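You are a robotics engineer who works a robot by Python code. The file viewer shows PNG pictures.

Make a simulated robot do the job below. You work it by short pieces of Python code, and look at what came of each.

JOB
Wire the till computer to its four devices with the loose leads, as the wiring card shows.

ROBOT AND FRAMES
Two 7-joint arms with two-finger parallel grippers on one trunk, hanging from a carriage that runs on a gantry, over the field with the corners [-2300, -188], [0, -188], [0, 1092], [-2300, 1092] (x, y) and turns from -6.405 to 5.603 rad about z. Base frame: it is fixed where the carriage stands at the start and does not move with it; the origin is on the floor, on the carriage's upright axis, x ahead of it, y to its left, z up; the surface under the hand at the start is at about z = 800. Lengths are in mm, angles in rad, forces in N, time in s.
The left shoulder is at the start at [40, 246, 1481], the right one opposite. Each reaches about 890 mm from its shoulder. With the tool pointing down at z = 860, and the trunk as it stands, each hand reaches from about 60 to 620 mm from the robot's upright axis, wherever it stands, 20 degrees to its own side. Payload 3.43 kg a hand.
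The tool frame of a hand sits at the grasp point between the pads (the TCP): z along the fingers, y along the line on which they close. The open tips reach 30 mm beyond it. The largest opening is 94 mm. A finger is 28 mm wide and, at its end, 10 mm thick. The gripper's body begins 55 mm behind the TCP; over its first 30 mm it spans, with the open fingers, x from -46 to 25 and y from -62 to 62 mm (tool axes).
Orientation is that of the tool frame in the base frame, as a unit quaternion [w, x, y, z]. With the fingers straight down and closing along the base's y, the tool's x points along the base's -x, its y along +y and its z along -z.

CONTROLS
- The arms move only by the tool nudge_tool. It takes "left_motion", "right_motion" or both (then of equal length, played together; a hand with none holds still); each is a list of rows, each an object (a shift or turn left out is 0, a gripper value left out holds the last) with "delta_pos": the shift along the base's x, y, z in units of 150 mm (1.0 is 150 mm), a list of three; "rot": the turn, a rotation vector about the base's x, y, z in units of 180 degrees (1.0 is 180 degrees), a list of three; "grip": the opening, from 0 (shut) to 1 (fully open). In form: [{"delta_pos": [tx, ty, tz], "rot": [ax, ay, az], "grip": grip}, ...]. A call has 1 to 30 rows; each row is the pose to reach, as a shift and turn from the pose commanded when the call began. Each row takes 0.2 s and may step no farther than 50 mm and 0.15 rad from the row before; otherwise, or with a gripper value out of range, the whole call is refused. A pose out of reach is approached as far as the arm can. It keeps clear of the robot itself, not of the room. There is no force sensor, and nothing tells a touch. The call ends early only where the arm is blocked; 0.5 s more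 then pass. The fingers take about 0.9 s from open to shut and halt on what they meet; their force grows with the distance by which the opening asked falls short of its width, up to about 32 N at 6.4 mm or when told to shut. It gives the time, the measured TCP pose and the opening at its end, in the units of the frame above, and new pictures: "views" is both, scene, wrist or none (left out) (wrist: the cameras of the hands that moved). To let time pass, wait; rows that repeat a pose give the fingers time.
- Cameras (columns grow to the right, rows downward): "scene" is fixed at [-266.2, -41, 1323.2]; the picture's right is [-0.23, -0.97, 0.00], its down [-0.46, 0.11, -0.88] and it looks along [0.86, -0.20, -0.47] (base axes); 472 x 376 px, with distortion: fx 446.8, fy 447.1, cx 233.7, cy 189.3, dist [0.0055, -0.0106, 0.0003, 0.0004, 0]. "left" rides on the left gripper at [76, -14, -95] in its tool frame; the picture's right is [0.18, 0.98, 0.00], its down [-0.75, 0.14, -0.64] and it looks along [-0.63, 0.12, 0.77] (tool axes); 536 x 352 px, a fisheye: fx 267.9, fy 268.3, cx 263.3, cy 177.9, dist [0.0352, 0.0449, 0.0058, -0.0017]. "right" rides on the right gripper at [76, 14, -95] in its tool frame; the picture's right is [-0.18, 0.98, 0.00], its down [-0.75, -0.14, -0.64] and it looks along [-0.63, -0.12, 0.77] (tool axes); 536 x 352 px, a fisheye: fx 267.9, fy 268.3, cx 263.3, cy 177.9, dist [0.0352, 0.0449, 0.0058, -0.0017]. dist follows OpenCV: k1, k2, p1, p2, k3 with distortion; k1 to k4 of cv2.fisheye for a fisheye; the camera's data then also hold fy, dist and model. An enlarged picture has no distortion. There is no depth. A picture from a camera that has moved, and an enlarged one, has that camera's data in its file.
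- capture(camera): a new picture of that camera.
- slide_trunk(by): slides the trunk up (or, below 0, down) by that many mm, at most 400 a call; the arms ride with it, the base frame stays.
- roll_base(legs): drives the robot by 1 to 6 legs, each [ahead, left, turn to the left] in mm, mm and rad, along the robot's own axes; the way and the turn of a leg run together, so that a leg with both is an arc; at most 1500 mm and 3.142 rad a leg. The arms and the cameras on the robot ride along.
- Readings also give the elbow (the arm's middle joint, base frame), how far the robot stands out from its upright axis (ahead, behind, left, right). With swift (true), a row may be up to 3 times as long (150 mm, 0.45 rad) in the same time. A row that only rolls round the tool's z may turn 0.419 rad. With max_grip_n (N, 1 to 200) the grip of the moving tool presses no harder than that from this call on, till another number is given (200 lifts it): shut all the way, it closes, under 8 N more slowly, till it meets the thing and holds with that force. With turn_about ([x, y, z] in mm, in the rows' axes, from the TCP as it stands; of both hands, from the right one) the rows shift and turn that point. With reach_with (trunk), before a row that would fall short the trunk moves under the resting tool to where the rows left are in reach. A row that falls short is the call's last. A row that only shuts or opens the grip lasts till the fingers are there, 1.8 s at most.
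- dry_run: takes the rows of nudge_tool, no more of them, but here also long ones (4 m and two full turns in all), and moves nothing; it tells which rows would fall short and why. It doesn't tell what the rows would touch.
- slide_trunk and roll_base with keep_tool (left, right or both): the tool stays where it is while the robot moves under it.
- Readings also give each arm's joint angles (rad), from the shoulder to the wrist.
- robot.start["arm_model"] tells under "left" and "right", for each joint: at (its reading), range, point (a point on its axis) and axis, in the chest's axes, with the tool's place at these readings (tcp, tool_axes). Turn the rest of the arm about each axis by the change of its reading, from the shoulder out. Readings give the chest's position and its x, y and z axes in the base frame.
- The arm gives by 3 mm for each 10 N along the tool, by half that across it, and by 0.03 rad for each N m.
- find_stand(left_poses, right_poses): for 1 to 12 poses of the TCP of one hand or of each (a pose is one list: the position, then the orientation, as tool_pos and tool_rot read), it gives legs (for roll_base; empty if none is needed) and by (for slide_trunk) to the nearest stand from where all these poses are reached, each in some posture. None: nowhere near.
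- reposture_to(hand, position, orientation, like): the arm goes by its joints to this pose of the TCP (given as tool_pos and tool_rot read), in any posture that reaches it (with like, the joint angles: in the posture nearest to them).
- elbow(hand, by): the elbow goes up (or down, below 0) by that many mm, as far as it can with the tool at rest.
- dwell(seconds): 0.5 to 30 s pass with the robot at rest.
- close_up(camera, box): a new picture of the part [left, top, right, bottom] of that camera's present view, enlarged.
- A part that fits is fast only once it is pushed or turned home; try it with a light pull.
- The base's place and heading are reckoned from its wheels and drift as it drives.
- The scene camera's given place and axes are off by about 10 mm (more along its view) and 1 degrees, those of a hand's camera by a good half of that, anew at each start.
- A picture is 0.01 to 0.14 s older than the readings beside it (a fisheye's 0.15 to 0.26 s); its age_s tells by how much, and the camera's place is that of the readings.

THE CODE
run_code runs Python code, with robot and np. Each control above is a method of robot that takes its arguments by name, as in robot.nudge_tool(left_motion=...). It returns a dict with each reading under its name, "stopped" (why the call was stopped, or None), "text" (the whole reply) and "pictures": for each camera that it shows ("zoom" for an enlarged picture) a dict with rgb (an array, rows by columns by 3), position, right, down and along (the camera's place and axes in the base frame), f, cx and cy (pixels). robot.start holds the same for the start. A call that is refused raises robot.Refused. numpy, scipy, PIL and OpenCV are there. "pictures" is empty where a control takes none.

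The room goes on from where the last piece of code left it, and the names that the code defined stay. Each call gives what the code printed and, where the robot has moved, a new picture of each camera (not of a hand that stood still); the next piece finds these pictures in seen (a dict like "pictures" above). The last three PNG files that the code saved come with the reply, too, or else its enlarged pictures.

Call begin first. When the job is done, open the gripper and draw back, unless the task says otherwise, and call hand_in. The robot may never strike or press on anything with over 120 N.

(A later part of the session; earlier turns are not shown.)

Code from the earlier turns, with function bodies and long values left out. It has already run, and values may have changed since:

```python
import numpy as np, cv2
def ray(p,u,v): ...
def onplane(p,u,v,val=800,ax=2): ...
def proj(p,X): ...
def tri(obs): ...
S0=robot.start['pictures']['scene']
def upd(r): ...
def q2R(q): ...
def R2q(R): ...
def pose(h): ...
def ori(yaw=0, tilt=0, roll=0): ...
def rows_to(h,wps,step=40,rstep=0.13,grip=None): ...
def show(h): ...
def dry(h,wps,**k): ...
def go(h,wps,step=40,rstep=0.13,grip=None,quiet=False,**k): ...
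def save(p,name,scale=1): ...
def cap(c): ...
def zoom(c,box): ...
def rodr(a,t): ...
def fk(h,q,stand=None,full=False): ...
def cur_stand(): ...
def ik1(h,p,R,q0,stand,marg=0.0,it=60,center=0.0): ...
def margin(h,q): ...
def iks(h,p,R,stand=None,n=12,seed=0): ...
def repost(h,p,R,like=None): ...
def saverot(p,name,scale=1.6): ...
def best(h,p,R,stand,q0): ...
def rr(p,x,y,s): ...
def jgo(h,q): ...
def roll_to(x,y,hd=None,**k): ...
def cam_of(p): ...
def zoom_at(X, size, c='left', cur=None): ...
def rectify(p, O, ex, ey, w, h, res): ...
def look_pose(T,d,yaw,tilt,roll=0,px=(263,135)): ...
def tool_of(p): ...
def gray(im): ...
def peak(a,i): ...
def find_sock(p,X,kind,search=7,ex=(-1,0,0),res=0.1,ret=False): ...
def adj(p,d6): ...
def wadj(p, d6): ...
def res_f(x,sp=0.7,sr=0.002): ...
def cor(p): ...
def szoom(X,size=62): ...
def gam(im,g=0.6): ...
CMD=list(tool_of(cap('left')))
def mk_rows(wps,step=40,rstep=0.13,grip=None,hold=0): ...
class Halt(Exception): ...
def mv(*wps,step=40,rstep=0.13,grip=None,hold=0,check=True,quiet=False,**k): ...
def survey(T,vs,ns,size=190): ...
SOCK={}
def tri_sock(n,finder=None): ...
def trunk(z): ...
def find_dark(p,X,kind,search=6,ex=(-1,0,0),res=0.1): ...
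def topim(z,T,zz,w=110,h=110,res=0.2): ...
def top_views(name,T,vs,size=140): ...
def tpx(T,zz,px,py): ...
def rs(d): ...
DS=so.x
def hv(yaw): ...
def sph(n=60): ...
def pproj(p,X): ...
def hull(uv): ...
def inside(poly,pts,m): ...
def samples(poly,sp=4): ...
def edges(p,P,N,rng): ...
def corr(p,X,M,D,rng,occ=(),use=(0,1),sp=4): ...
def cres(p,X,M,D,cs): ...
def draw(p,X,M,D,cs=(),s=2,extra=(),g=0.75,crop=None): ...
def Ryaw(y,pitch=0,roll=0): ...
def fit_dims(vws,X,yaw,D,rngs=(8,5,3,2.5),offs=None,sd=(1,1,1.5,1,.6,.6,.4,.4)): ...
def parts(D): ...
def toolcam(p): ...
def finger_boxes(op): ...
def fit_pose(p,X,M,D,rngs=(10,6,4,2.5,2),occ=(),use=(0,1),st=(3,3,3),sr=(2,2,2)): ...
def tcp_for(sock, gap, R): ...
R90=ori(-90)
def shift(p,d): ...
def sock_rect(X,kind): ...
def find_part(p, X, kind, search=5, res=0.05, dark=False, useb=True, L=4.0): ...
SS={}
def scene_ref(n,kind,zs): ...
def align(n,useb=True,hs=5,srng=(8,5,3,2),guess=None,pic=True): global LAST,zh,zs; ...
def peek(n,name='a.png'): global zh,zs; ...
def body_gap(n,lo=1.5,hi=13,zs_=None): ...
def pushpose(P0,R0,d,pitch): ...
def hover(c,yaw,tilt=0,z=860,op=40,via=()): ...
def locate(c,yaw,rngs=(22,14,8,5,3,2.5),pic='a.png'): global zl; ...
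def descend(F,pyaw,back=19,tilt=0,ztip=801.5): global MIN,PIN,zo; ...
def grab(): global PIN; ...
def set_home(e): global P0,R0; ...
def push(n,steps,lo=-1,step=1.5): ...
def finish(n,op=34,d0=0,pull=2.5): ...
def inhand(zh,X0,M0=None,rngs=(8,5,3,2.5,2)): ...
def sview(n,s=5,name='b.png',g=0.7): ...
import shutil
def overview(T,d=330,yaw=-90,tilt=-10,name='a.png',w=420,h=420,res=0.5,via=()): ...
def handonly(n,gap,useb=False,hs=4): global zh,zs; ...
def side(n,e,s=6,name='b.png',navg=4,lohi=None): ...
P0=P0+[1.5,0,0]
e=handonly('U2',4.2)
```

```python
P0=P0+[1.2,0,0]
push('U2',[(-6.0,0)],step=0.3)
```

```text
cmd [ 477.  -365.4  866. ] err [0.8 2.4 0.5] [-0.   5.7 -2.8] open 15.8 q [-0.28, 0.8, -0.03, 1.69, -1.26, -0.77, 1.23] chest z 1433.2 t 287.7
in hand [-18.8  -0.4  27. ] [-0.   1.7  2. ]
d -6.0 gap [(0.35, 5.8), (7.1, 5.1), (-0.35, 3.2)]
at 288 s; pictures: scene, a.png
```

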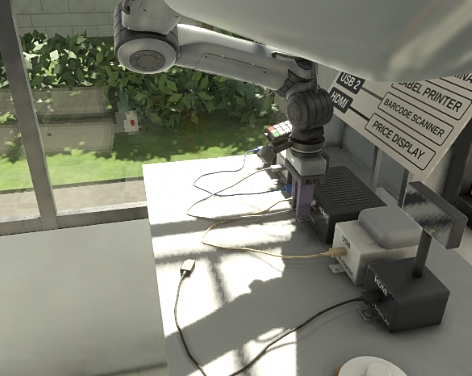

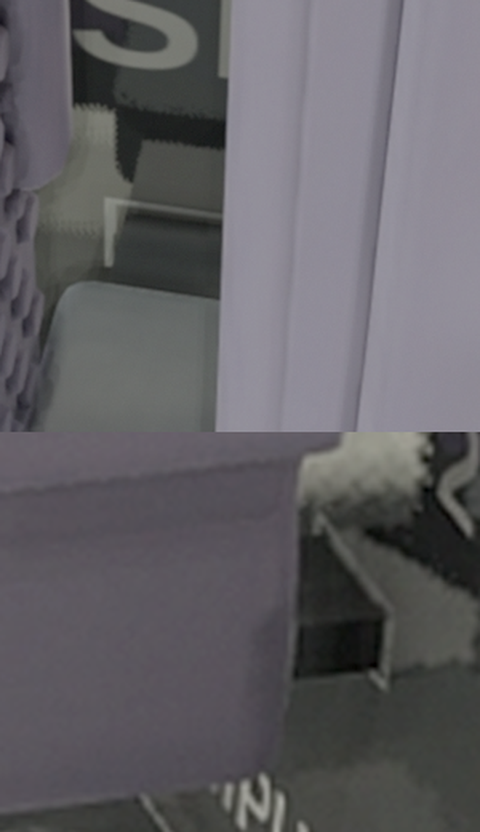

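```python
push('U2',[(-2.0,-0.003)],step=1.0)
```

```text
cmd [ 477.  -369.3  866. ] err [0.5 5.  0.2] [ 5.8 -2.8 -5.7] open 15.8 q [-0.27, 0.8, -0.04, 1.69, -1.26, -0.78, 1.24] chest z 1432.5 t 289.0
in hand [-18.6  -0.4  27.3] [ 0.   5.2 -0.5]
d -2.0 gap [(0.45, 5.5), (6.2, 5.1), (-0.3, 3.8)]
at 289 s; pictures: scene, a.png
```

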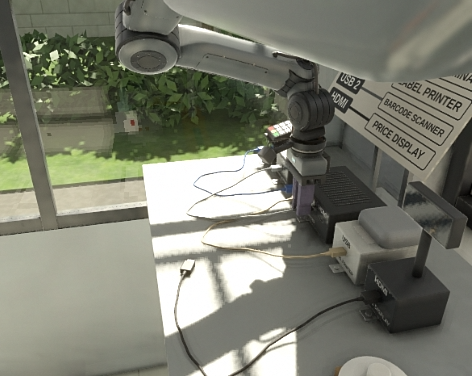

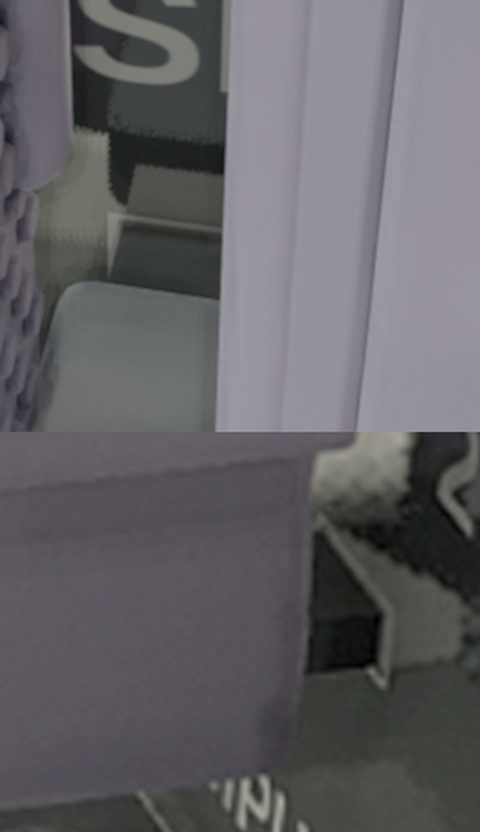

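```python
P0=P0+[-0.3,0,0]
push('U2',[(5,-0.013),(8.5,-0.016)],step=1.2)
```

```text
cmd [ 476.7 -376.1  865.8] err [0.5 6.2 1.2] [ 8.8  1.4 -2.8] open 15.8 q [-0.26, 0.8, -0.04, 1.68, -1.26, -0.78, 1.23] chest z 1432.5 t 290.7
in hand [-18.8  -0.6  27.1] [ 0.   0.  -1.8]
d 5 gap [(0.6, 2.7), (-0.35, 1.5), (0.1, 1.3)]
cmd [ 476.7 -379.5  865.7] err [0.4 9.  1.5] [16.  -0.  -4.2] open 15.7 q [-0.25, 0.79, -0.05, 1.67, -1.26, -0.78, 1.23] chest z 1432.8 t 291.8
in hand [-18.7  -0.6  27.2] [ 0.  0. -0.]
d 8.5 gap [(-0.3, 1.2), (0.8, 1.2), (1.65, 0.8)]
at 292 s; pictures: scene, left, a.png
```

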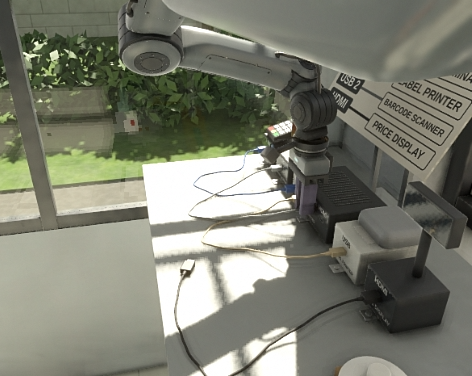

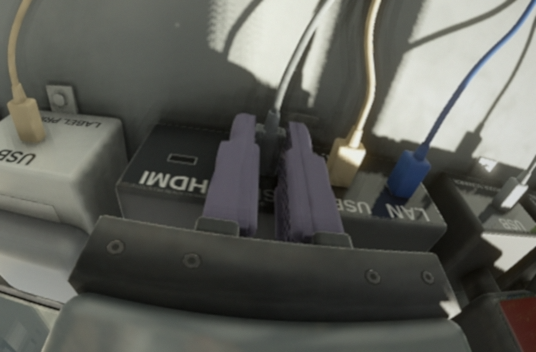

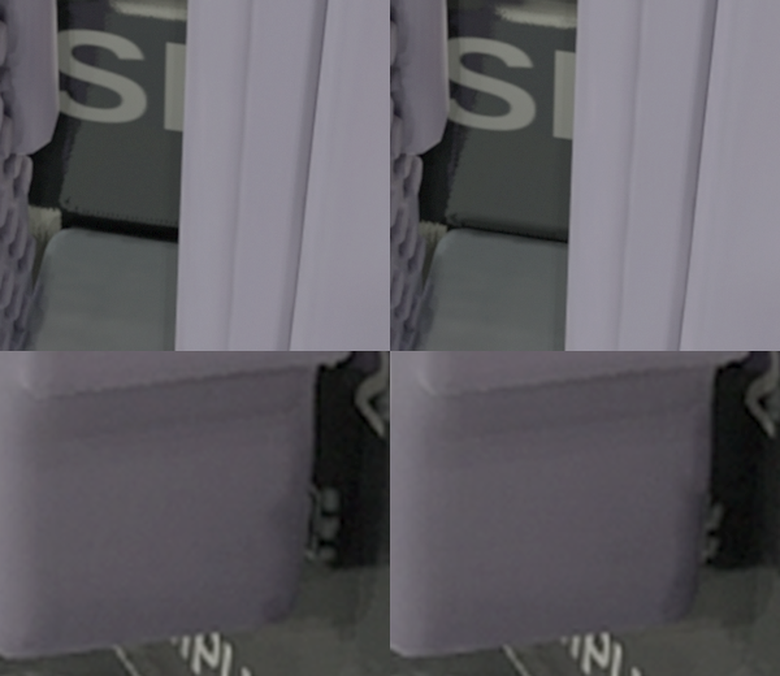

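```python
finish('U2',op=30,d0=0.6,pull=2)
shutil.copy('a.png','b.png')
mv(([450,-280,935],None),grip=38/94,quiet=True)
trunk(1478)
KIND='HDMI'
F,pyaw=hover([385,-114,810],-26.5,op=38,via=[([400,-170,930],ori(-55))])
```

```text
cmd [ 476.7 -370.1  866.1] err [ 0.3 -0.4  1.2] [-5.4  1.4 -1.4] open 15.7 q [-0.26, 0.8, -0.05, 1.68, -1.26, -0.78, 1.24] chest z 1433.1 t 293.7
in hand [-18.8  -0.8  27.2] [ 0.   0.  -1.8]
pull gap [(-0.25, 2.2), (0.8, 0.9), (1.3, 0.8)]
cmd [ 476.7 -372.   866. ] err [0.3 1.5 1.3] [-1.4  1.4 -1.4] open 15.7 q [-0.26, 0.8, -0.05, 1.68, -1.26, -0.78, 1.24] chest z 1433.1 t 294.2
cmd [ 476.7 -347.   921. ] err [ 2.1 -0.5  1.2] [-2.8 -0.  -1.4] open 29.8 q [-0.36, 1.05, -0.07, 1.9, -1.27, -0.61, 1.5] chest z 1433.7 t 296.9
released gap [(-0.3, 2.8), (-0.85, 1.3), (0.3, 1.3)]
trunk None [-0.4, -185.4, 1476.3] [1.8 0.7 1.8]
cmd [ 380.1 -111.5  860. ] err [ 1.8 -0.3  3.4] [ 0.6 -6.3 -3.7] open 37.8 q [-1.09, 0.3, 0.31, 1.92, -0.57, -0.76, 1.41] chest z 1477.4 t 302.0
front [ 398.4 -118.2  802.8] yaw -24.64 x [ 0.3  2.2 -2.6  1.  -1.   1.9] mad 0.79 tp-CMD [ 1.3 -0.5  2.4] n [142, 47]
at 302 s; pictures: scene, right, left, b.png, a.png
```

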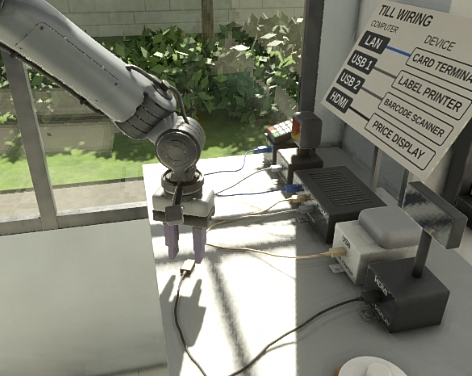

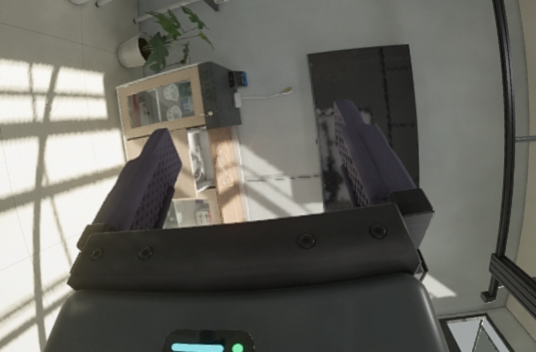

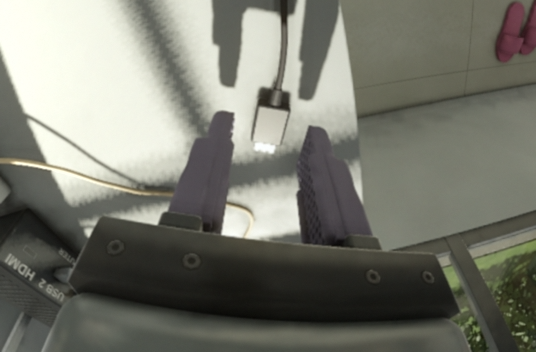

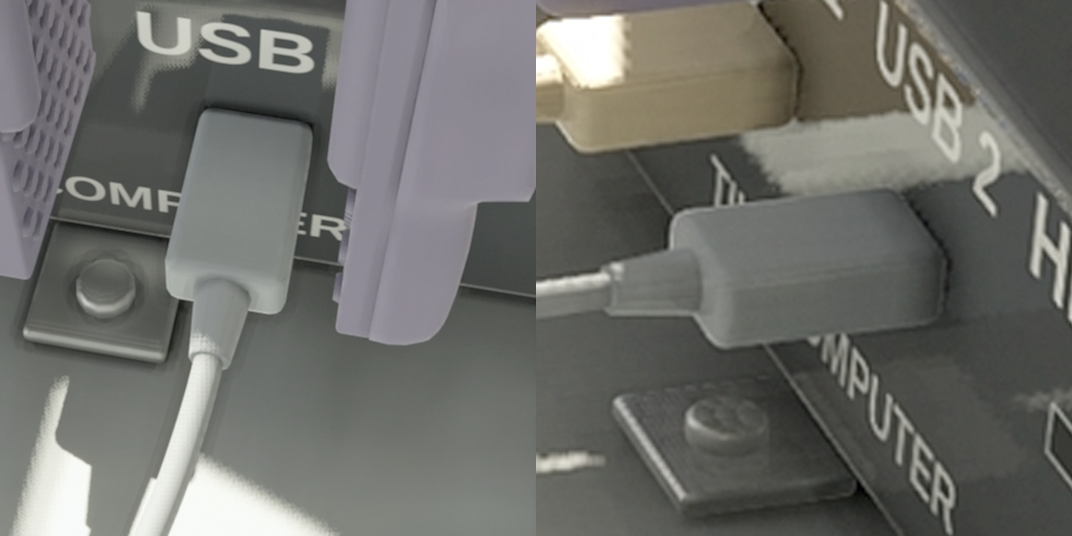

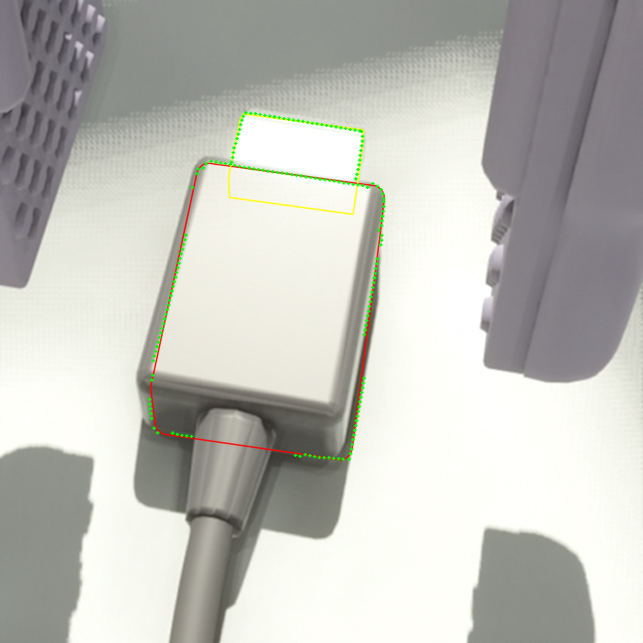

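```python
descend(F-1.3*hv(-26.5)+0.3*hv(63.5),-26.5,back=20,ztip=799.8)
```

```text
cmd [ 378.1 -108.   829.8] err [2.5 0.7 0.1] [ 0.6 -6.3 -3.7] open 37.8 q [-1.03, 0.29, 0.26, 1.8, -0.49, -0.72, 1.34] chest z 1477.4 t 303.5
open: in tool [-20.2  -0.7  25.3] expected [-20.    0.   24.4] [ 0.4 -0.5  0.4] 0.27
at 304 s; pictures: scene, left, b.png
```

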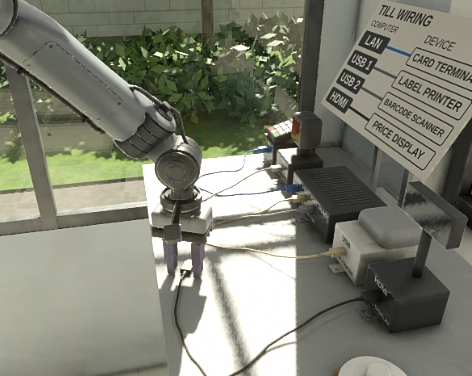

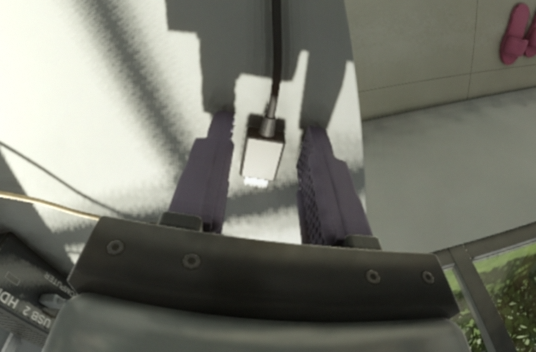

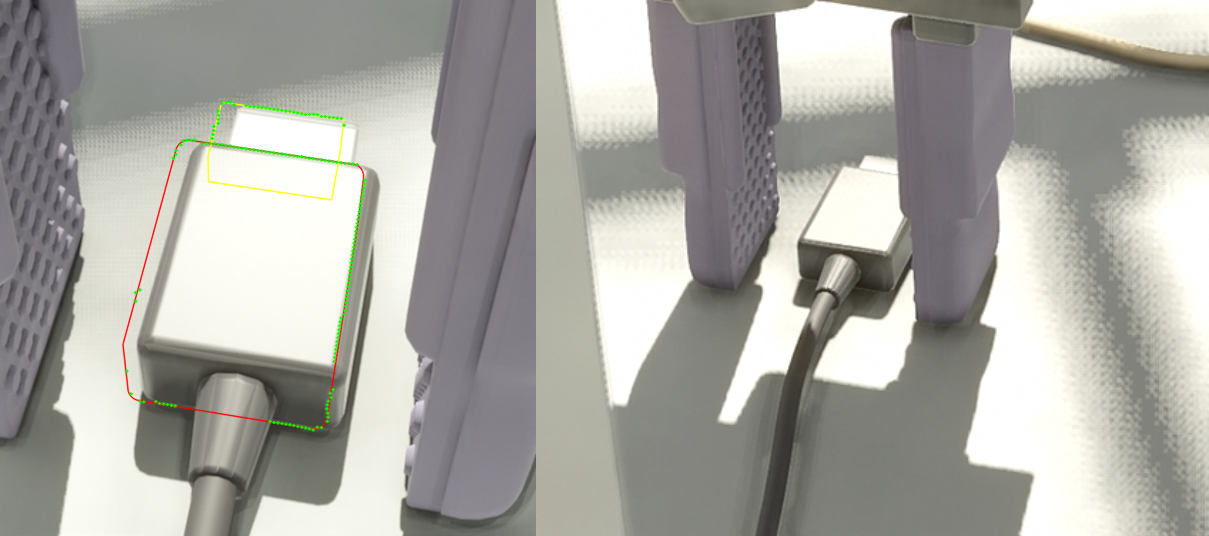

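```python
mv((CMD[0]-1.9*hv(63.5)+[0,0,0.5],None),hold=1)
PIN=np.array([-19.9,-0.4,25.6])
scene_ref('HD','HDMI',szoom(SOCK['HD']+[0,20,0]))
grab()
mv((CMD[0]+[0,0,55],None),([410,-210,915],ori(-60)),([431,-305,900],R90),(tcp_for('HD',13,R90)+[0,-1,-1],R90),step=25,rstep=0.1,hold=2)
shutil.copy('b.png','c.png')
e=handonly('HD',13,useb=True,hs=7);side('HD',[e[0],13,0])
```

```text
cmd [ 377.3 -109.7  830.3] err [1.7 0.7 0.9] [ 0.6 -6.3 -3.7] open 37.8 q [-1.03, 0.29, 0.26, 1.81, -0.49, -0.72, 1.34] chest z 1477.4 t 304.4
scene ref HD [-0.1  0.   0.4] [16.1  6.3] 37.8
cmd [ 377.3 -109.7  830.3] err [1.6 0.7 0.8] [ 0.6 -6.3 -3.7] open 19.8 q [-1.03, 0.29, 0.26, 1.81, -0.49, -0.72, 1.34] chest z 1477.4 t 305.6
in hand [-20.   -0.3  25.5] [-0.  -3.4 -1.1] 0.43
cmd [ 431.  -349.1  863.9] err [3.5 1.2 3.1] [-1.4 -1.4 -0. ] open 19.8 q [-0.36, 0.62, -0.0, 1.67, -1.09, -0.91, 1.02] chest z 1477.1 t 310.8
in hand [-20.1  -0.5  25.2] [-0.   0.   2.2] tip-socket at that gap [2.16, 13.0, 3.62] per mm of gap [-0.18, 1.0, 1.04]
px per mm x,y,z [[-7.0, -9.5], [-17.0, 2.2], [1.7, -15.4]]
at 311 s; pictures: scene, left, c.png, a.png, b.png
```

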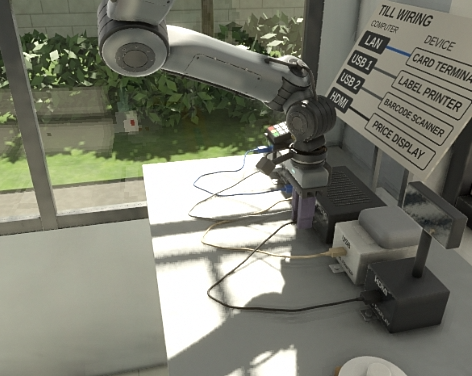

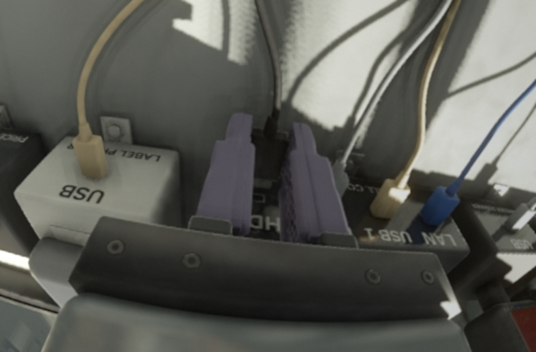

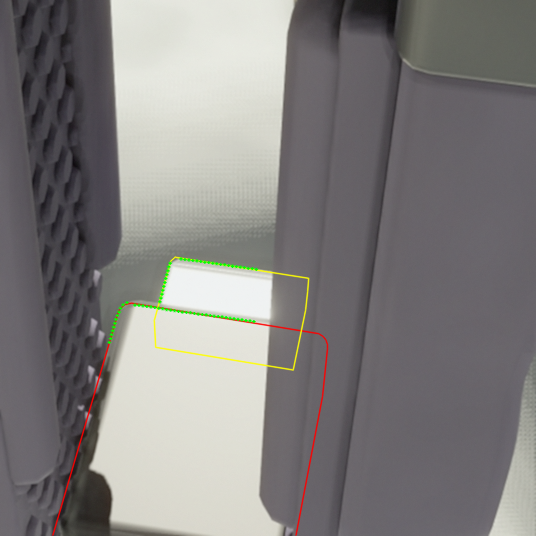

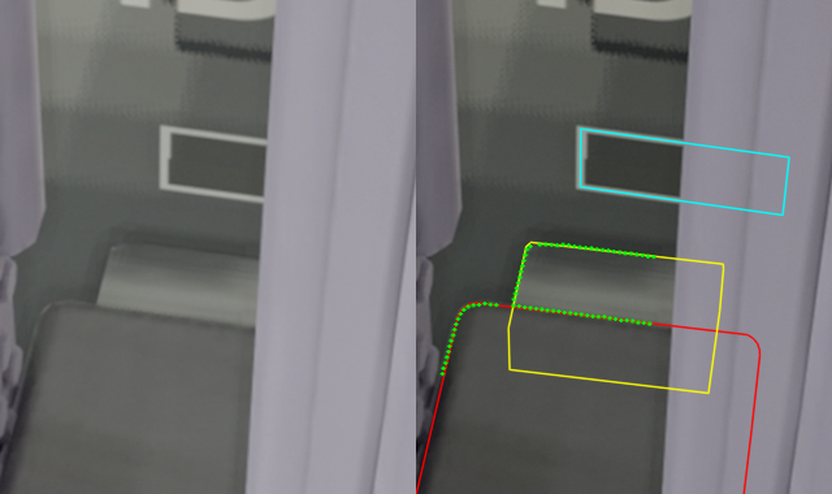

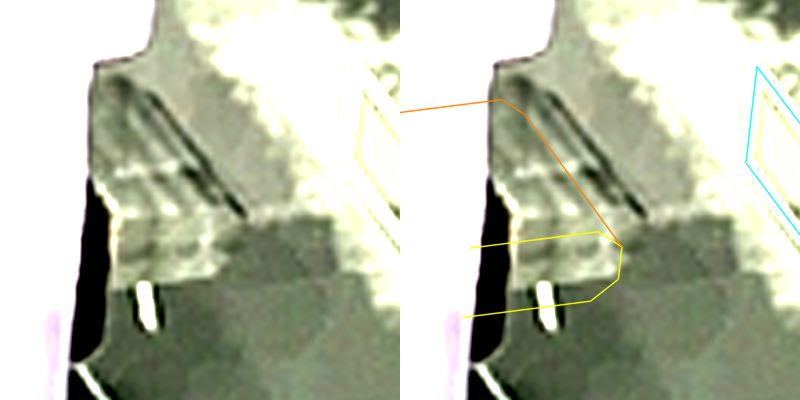

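```python
mv((CMD[0]+[-2.3,-7.7,-1.7],None),step=4,hold=2)
e=handonly('HD',4.1);side('HD',[e[0],4.1,0])
```

```text
cmd [ 428.7 -356.8  862.2] err [ 2.3 -0.3  3.5] [-1.4 -1.4 -0. ] open 19.8 q [-0.34, 0.61, -0.02, 1.65, -1.09, -0.92, 1.02] chest z 1477.1 t 311.9
in hand [-20.   -0.5  25.2] [-0.  -0.9  1.6] tip-socket at that gap [0.96, 4.1, -0.15] per mm of gap [-0.2, 1.0, 1.1]
px per mm x,y,z [[-7.1, -9.5], [-17.0, 2.2], [1.8, -15.3]]
at 312 s; pictures: scene, left, a.png, b.png
```

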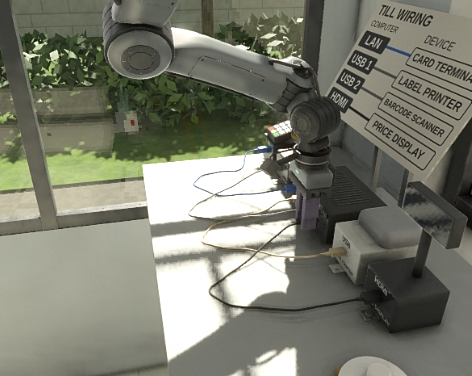

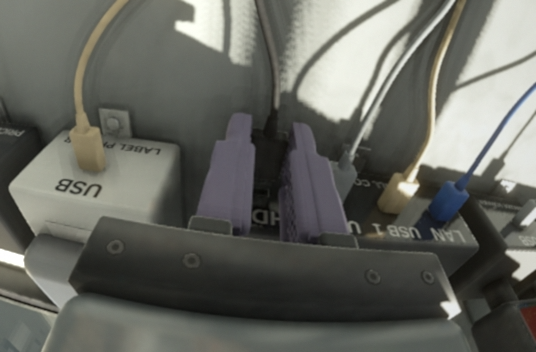

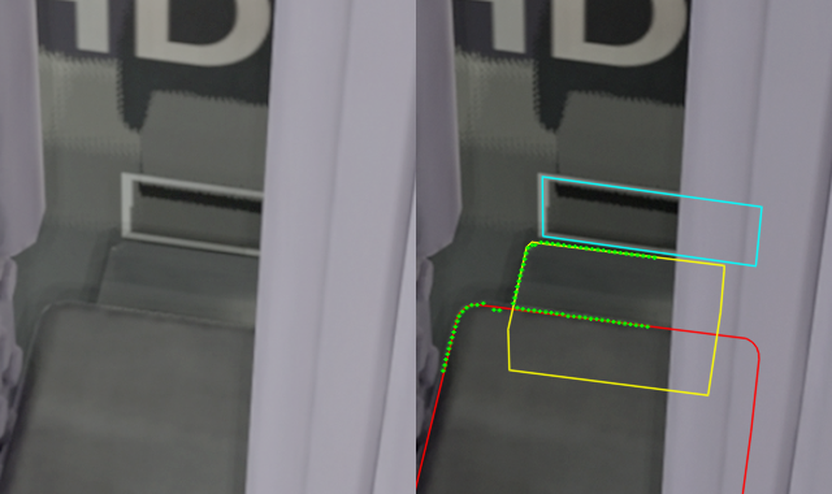

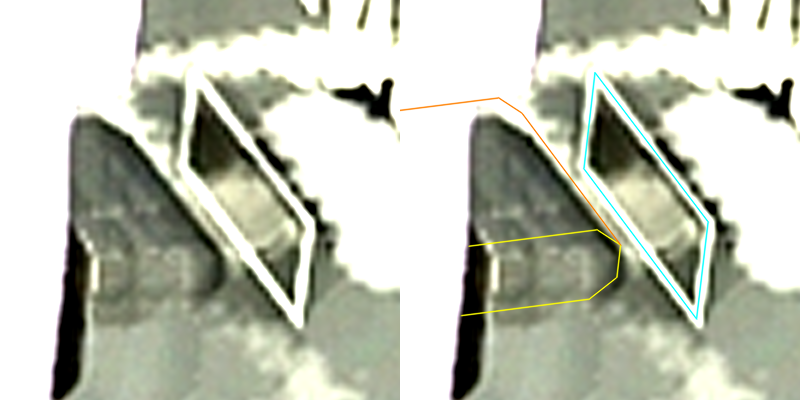

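```python
set_home([0.85,3.9,-0.65])
mv(pushpose(P0,R0,-11,0),step=1.5,quiet=True)
push('HD',[(-6.3,0)],step=1.0)
```

```text
cmd [ 427.8 -363.4  862.8] err [2.8 0.5 1.7] [-2.8 -2.8 -0. ] open 19.8 q [-0.32, 0.61, -0.02, 1.65, -1.1, -0.93, 1.02] chest z 1477.1 t 314.1
in hand [-20.3  -0.3  25.1] [-0.  -1.   2.4]
d -6.3 gap [(8.8, 9.1), (0.8, 5.2), (0.15, 3.2)]
at 314 s; pictures: scene, left, a.png
```

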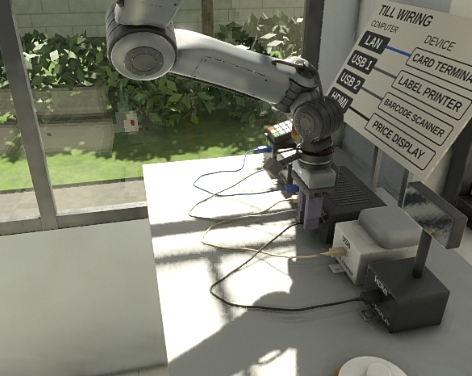

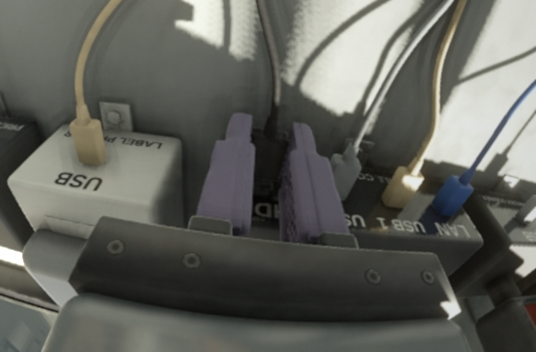

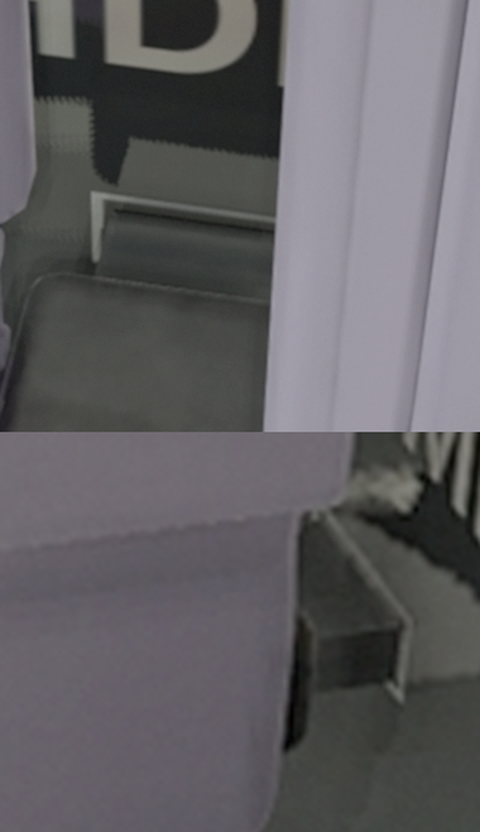

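```python
push('HD',[(-2,-0.003)],step=1.0)
```

```text
cmd [ 427.8 -367.6  862.7] err [3.9 5.3 2. ] [ 5.8 -2.8  1.4] open 19.8 q [-0.31, 0.6, -0.03, 1.64, -1.11, -0.94, 1.03] chest z 1476.4 t 315.6
in hand [-19.9  -0.1  25.8] [0.  6.8 1.9]
d -2 gap [(6.9, 8.7), (0.85, 5.7), (0.2, 4.1)]
at 316 s; pictures: scene, a.png
```

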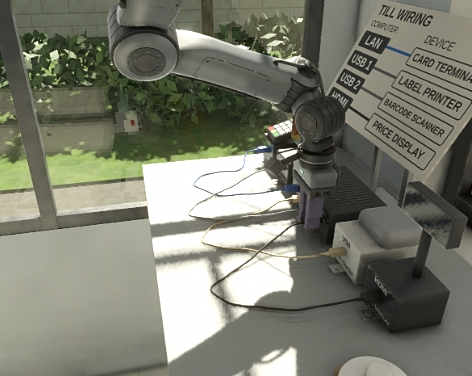

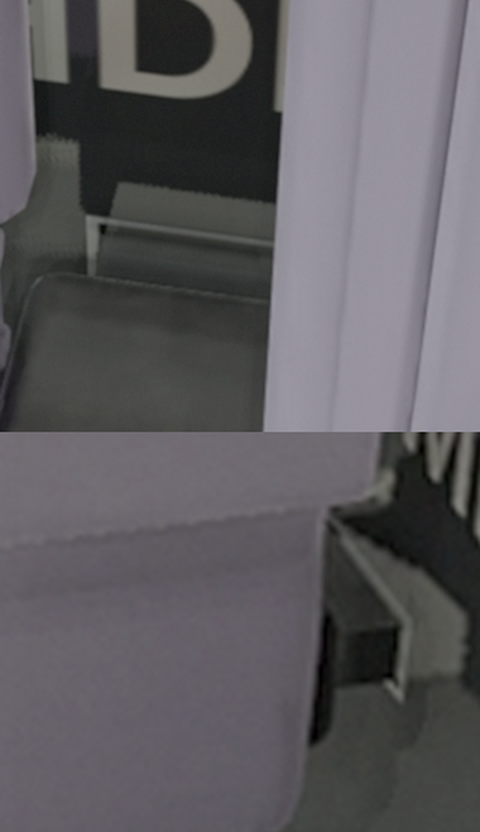

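```python
push('HD',[(5,-0.012),(8.5,-0.016)],step=1.2)
```

```text
cmd [ 427.8 -374.4  862.6] err [3.2 6.8 2.8] [ 9.2 -2.8 -2.8] open 19.8 q [-0.29, 0.6, -0.03, 1.63, -1.11, -0.94, 1.02] chest z 1476.4 t 317.3
in hand [-20.3  -0.8  25.3] [ 0.   0.  -0.4]
d 5 gap [(2.15, 8.1), (0.7, 3.4), (0.15, 2.6)]
cmd [ 427.8 -377.8  862.5] err [2.8 8.5 3.3] [11.8  1.4 -2.8] open 19.8 q [-0.29, 0.6, -0.03, 1.62, -1.11, -0.93, 1.02] chest z 1476.9 t 318.4
in hand [-20.3  -0.1  25.2] [-0.   0.   3.4]
d 8.5 gap [(1.35, 7.7), (0.0, 1.4), (-0.65, 1.0)]
at 318 s; pictures: scene, left, a.png
```

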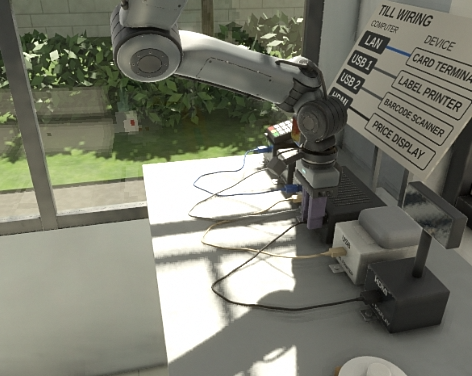

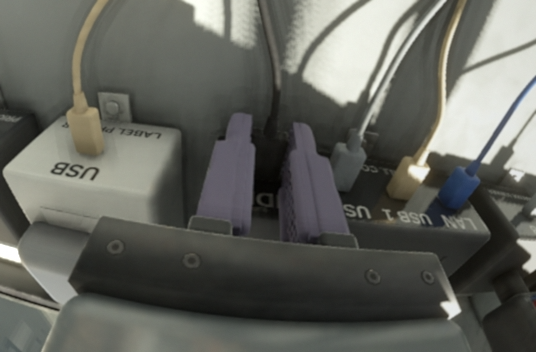

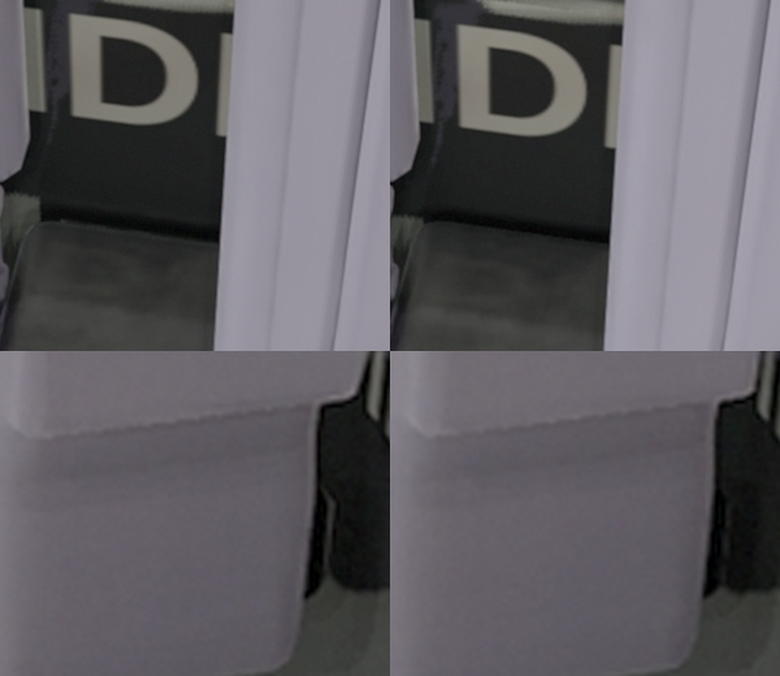

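```python
push('HD',[(9.5,-0.016)],step=1.2)
finish('HD',op=33,d0=0.6,pull=2)
mv(([450,-280,970],None),([490,-170,1020],ori(-90,25)),grip=1,hold=2)
ims=[]
for n,k in (('TERM','LAN'),('SCAN','USB'),('LAN','LAN'),('U1','USB'),('U2','USB'),('HD','HDMI'),('PRN','USB'),('DISP','HDMI')):
    KIND=k;z2=szoom(SOCK[n]+[0,20,0]);ps=shift(adj(z2,DS),SS[n]);u,v=pproj(ps,np.array([SOCK[n]+[0,12,3]]))[0]
    s=2.0*np.linalg.norm(SOCK[n]-S0['position'])/900
    im=gam(cv2.getRectSubPix(cv2.resize(z2['rgb'],None,fx=s,fy=s,interpolation=cv2.INTER_CUBIC),(320,300),(float(u*s),float(v*s))),0.65).copy()
    cv2.putText(im,n,(5,290),0,0.7,(255,0,0),2);ims.append(im);print(n,body_gap(n,lo=-1,zs_=z2))
save(np.vstack([np.hstack(ims[:4]),np.hstack(ims[4:])]),'b.png')
```

```text
cmd [ 427.8 -378.8  862.5] err [2.8 9.4 3.4] [13.2 -0.  -2.8] open 19.8 q [-0.28, 0.6, -0.03, 1.62, -1.12, -0.94, 1.02] chest z 1476.8 t 319.1
in hand [-20.3  -0.4  25.2] [ 0.   0.  -0.1]
d 9.5 gap [(1.3, 7.9), (0.0, 1.7), (-0.6, 1.1)]
cmd [ 427.8 -368.4  862.9] err [ 2.7 -1.   3.2] [-1.2 -2.8 -4.2] open 19.7 q [-0.29, 0.6, -0.03, 1.63, -1.12, -0.94, 1.03] chest z 1476.9 t 321.2
in hand [-20.2  -0.4  25.2] [-0.  0. -0.]
pull gap [(1.35, 7.8), (0.05, 1.7), (-0.55, 1.3)]
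cmd [ 427.8 -370.3  862.8] err [2.6 1.1 3.1] [-5.7 -2.8 -2.8] open 19.7 q [-0.3, 0.6, -0.03, 1.63, -1.1, -0.94, 1.02] chest z 1476.9 t 322.0
cmd [ 427.8 -345.3  917.8] err [1.1 1.4 2.3] [-5.7 -5.7 -4.2] open 32.9 q [-0.39, 0.7, 0.04, 1.85, -1.32, -0.9, 1.29] chest z 1476.9 t 324.5
released gap [(0.1, 1.6), (-0.5, 1.5), (1.3, 0.4)]
cmd [ 490. -170. 1020.] err [1.8 1.3 1.9] [ 3.  -0.9 -4.1] open 94.0 q [-1.09, 0.21, 0.96, 2.11, -1.14, -0.29, 0.5] chest z 1479.4 t 326.6
TERM [(-0.5, 3.1), (0.2, 2.2), (1.0, 0.9)]
SCAN [(-0.35, 1.6), (0.9, 0.9), (-0.85, 0.8)]
LAN [(-0.45, 3.0), (0.25, 2.2), (0.9, 0.7)]
U1 [(-0.3, 2.5), (-0.85, 1.3), (1.05, 1.1)]
U2 [(-0.35, 2.2), (-0.85, 1.2), (0.2, 1.2)]
HD [(0.1, 1.7), (-0.5, 1.6), (2.1, 0.5)]
PRN [(-0.4, 7.3), (0.1, 5.2), (-0.85, 1.9)]
DISP [(-0.65, 2.1), (-0.1, 1.4), (0.7, 0.6)]
at 327 s; pictures: scene, left, a.png, b.png
```

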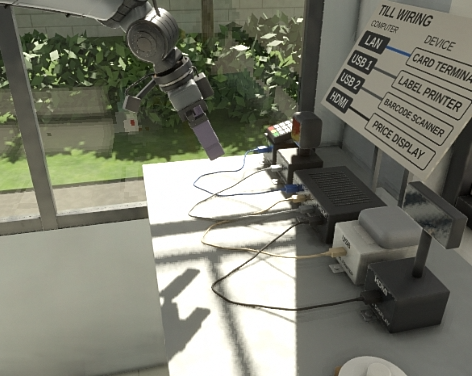

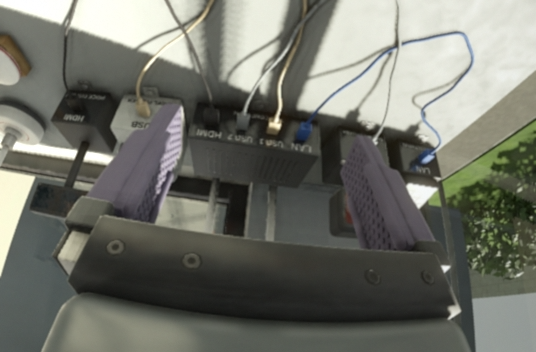

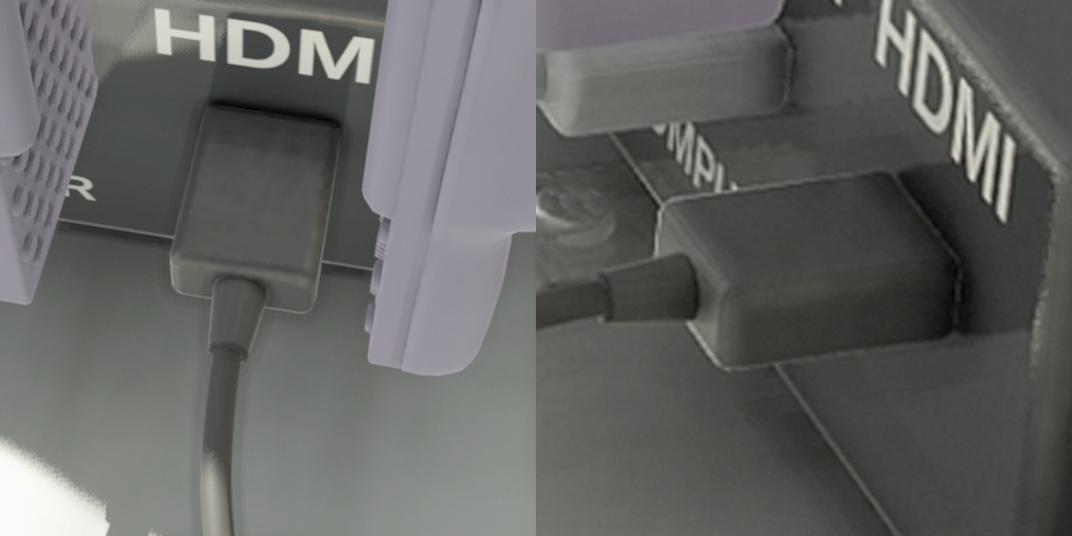

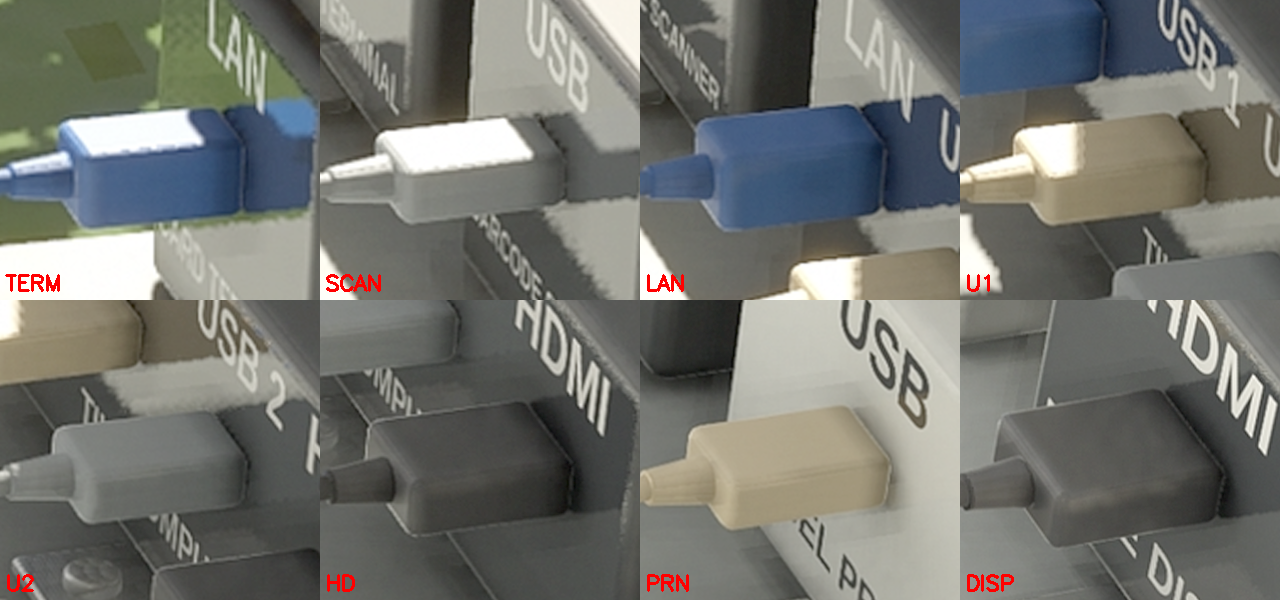

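```python
mv(([470,-90,1080],ori(-100,35)),hold=1)
upd(robot.dwell(seconds=5))
s=cap('scene');save(np.hstack([S0['rgb'],s['rgb']]),'a.png',1.5)
l=cap('left');saverot(zoom('left',[0,0,260,190]),'b.png',1.3)
for n,k in (('TERM','LAN'),('SCAN','USB'),('LAN','LAN'),('U1','USB'),('U2','USB'),('HD','HDMI'),('PRN','USB'),('DISP','HDMI')):
    KIND=k;print(n,body_gap(n,lo=-1,zs_=szoom(SOCK[n]+[0,20,0]))[:2])
```

```text
cmd [ 470.  -90. 1080.] err [0.7 0.7 2. ] [ 0.8 -3.1  0.3] open 94.0 q [-1.17, 0.05, 1.25, 2.07, -1.4, 0.11, 0.17] chest z 1477.6 t 327.8
TERM [(-0.5, 3.1), (0.2, 2.1)]
SCAN [(-0.35, 1.6), (0.95, 0.9)]
LAN [(-0.45, 2.9), (0.2, 2.1)]
U1 [(-0.3, 2.4), (-0.85, 1.2)]
U2 [(-0.35, 2.1), (0.2, 1.3)]
HD [(0.1, 1.7), (-0.5, 1.3)]
PRN [(-0.4, 7.2), (0.1, 5.2)]
DISP [(-0.65, 2.1), (-0.1, 1.5)]
at 333 s; pictures: scene, left, a.png, b.png
```

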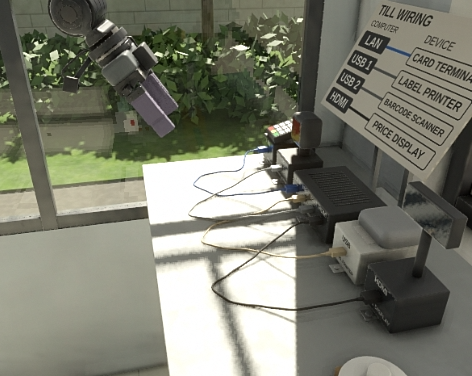

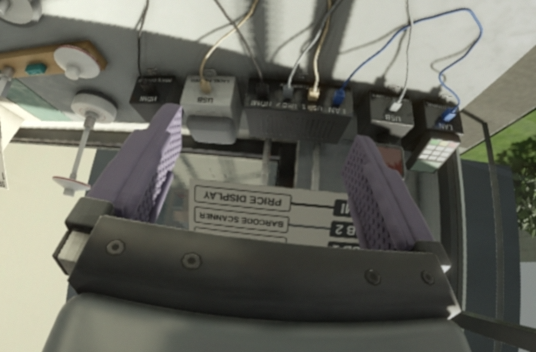

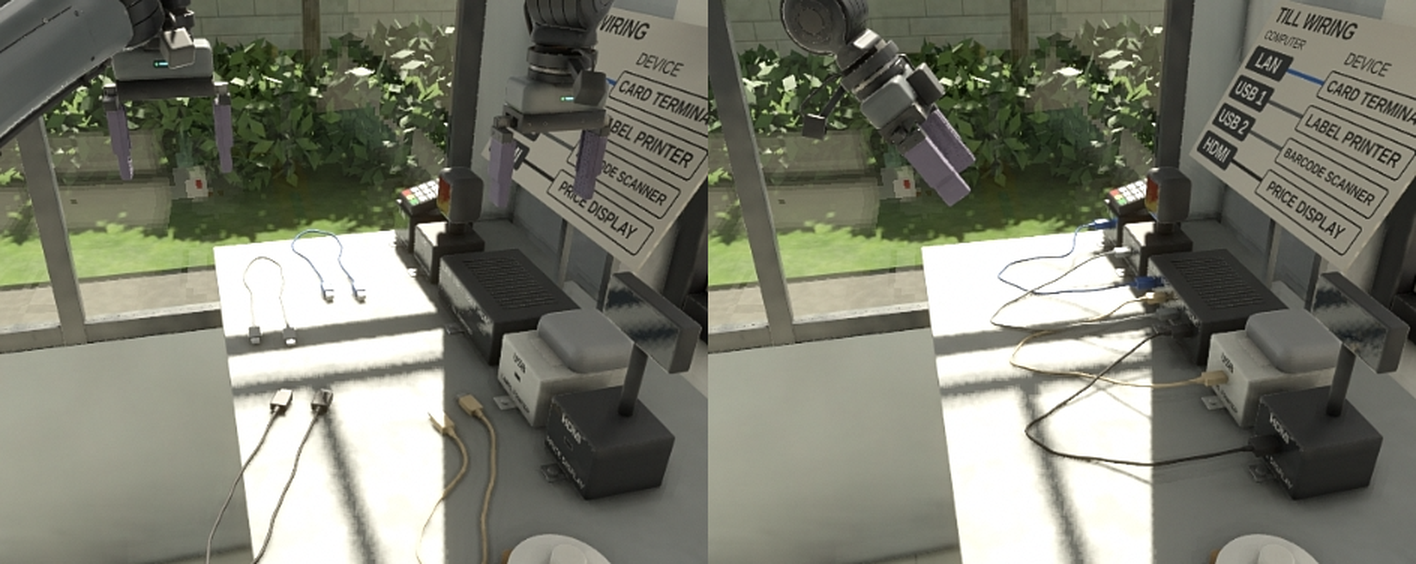

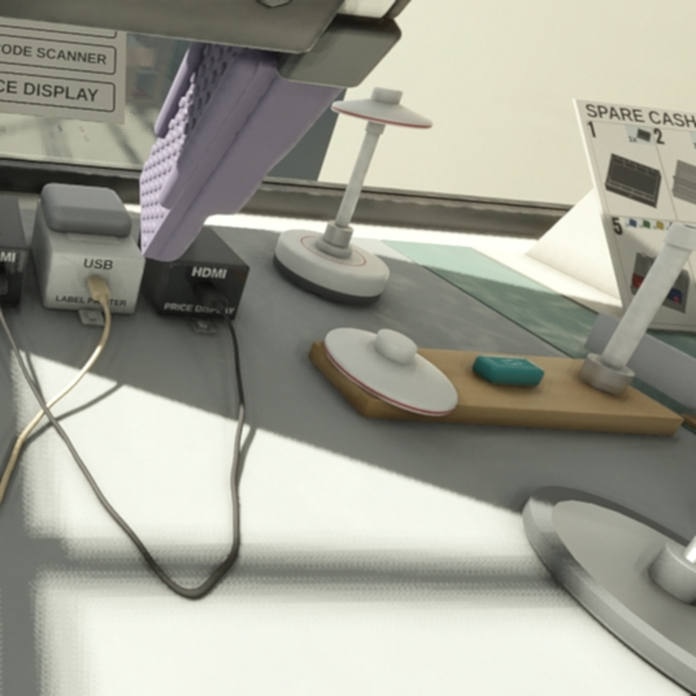

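Request:
hand_in()

```text
Handed in.
```

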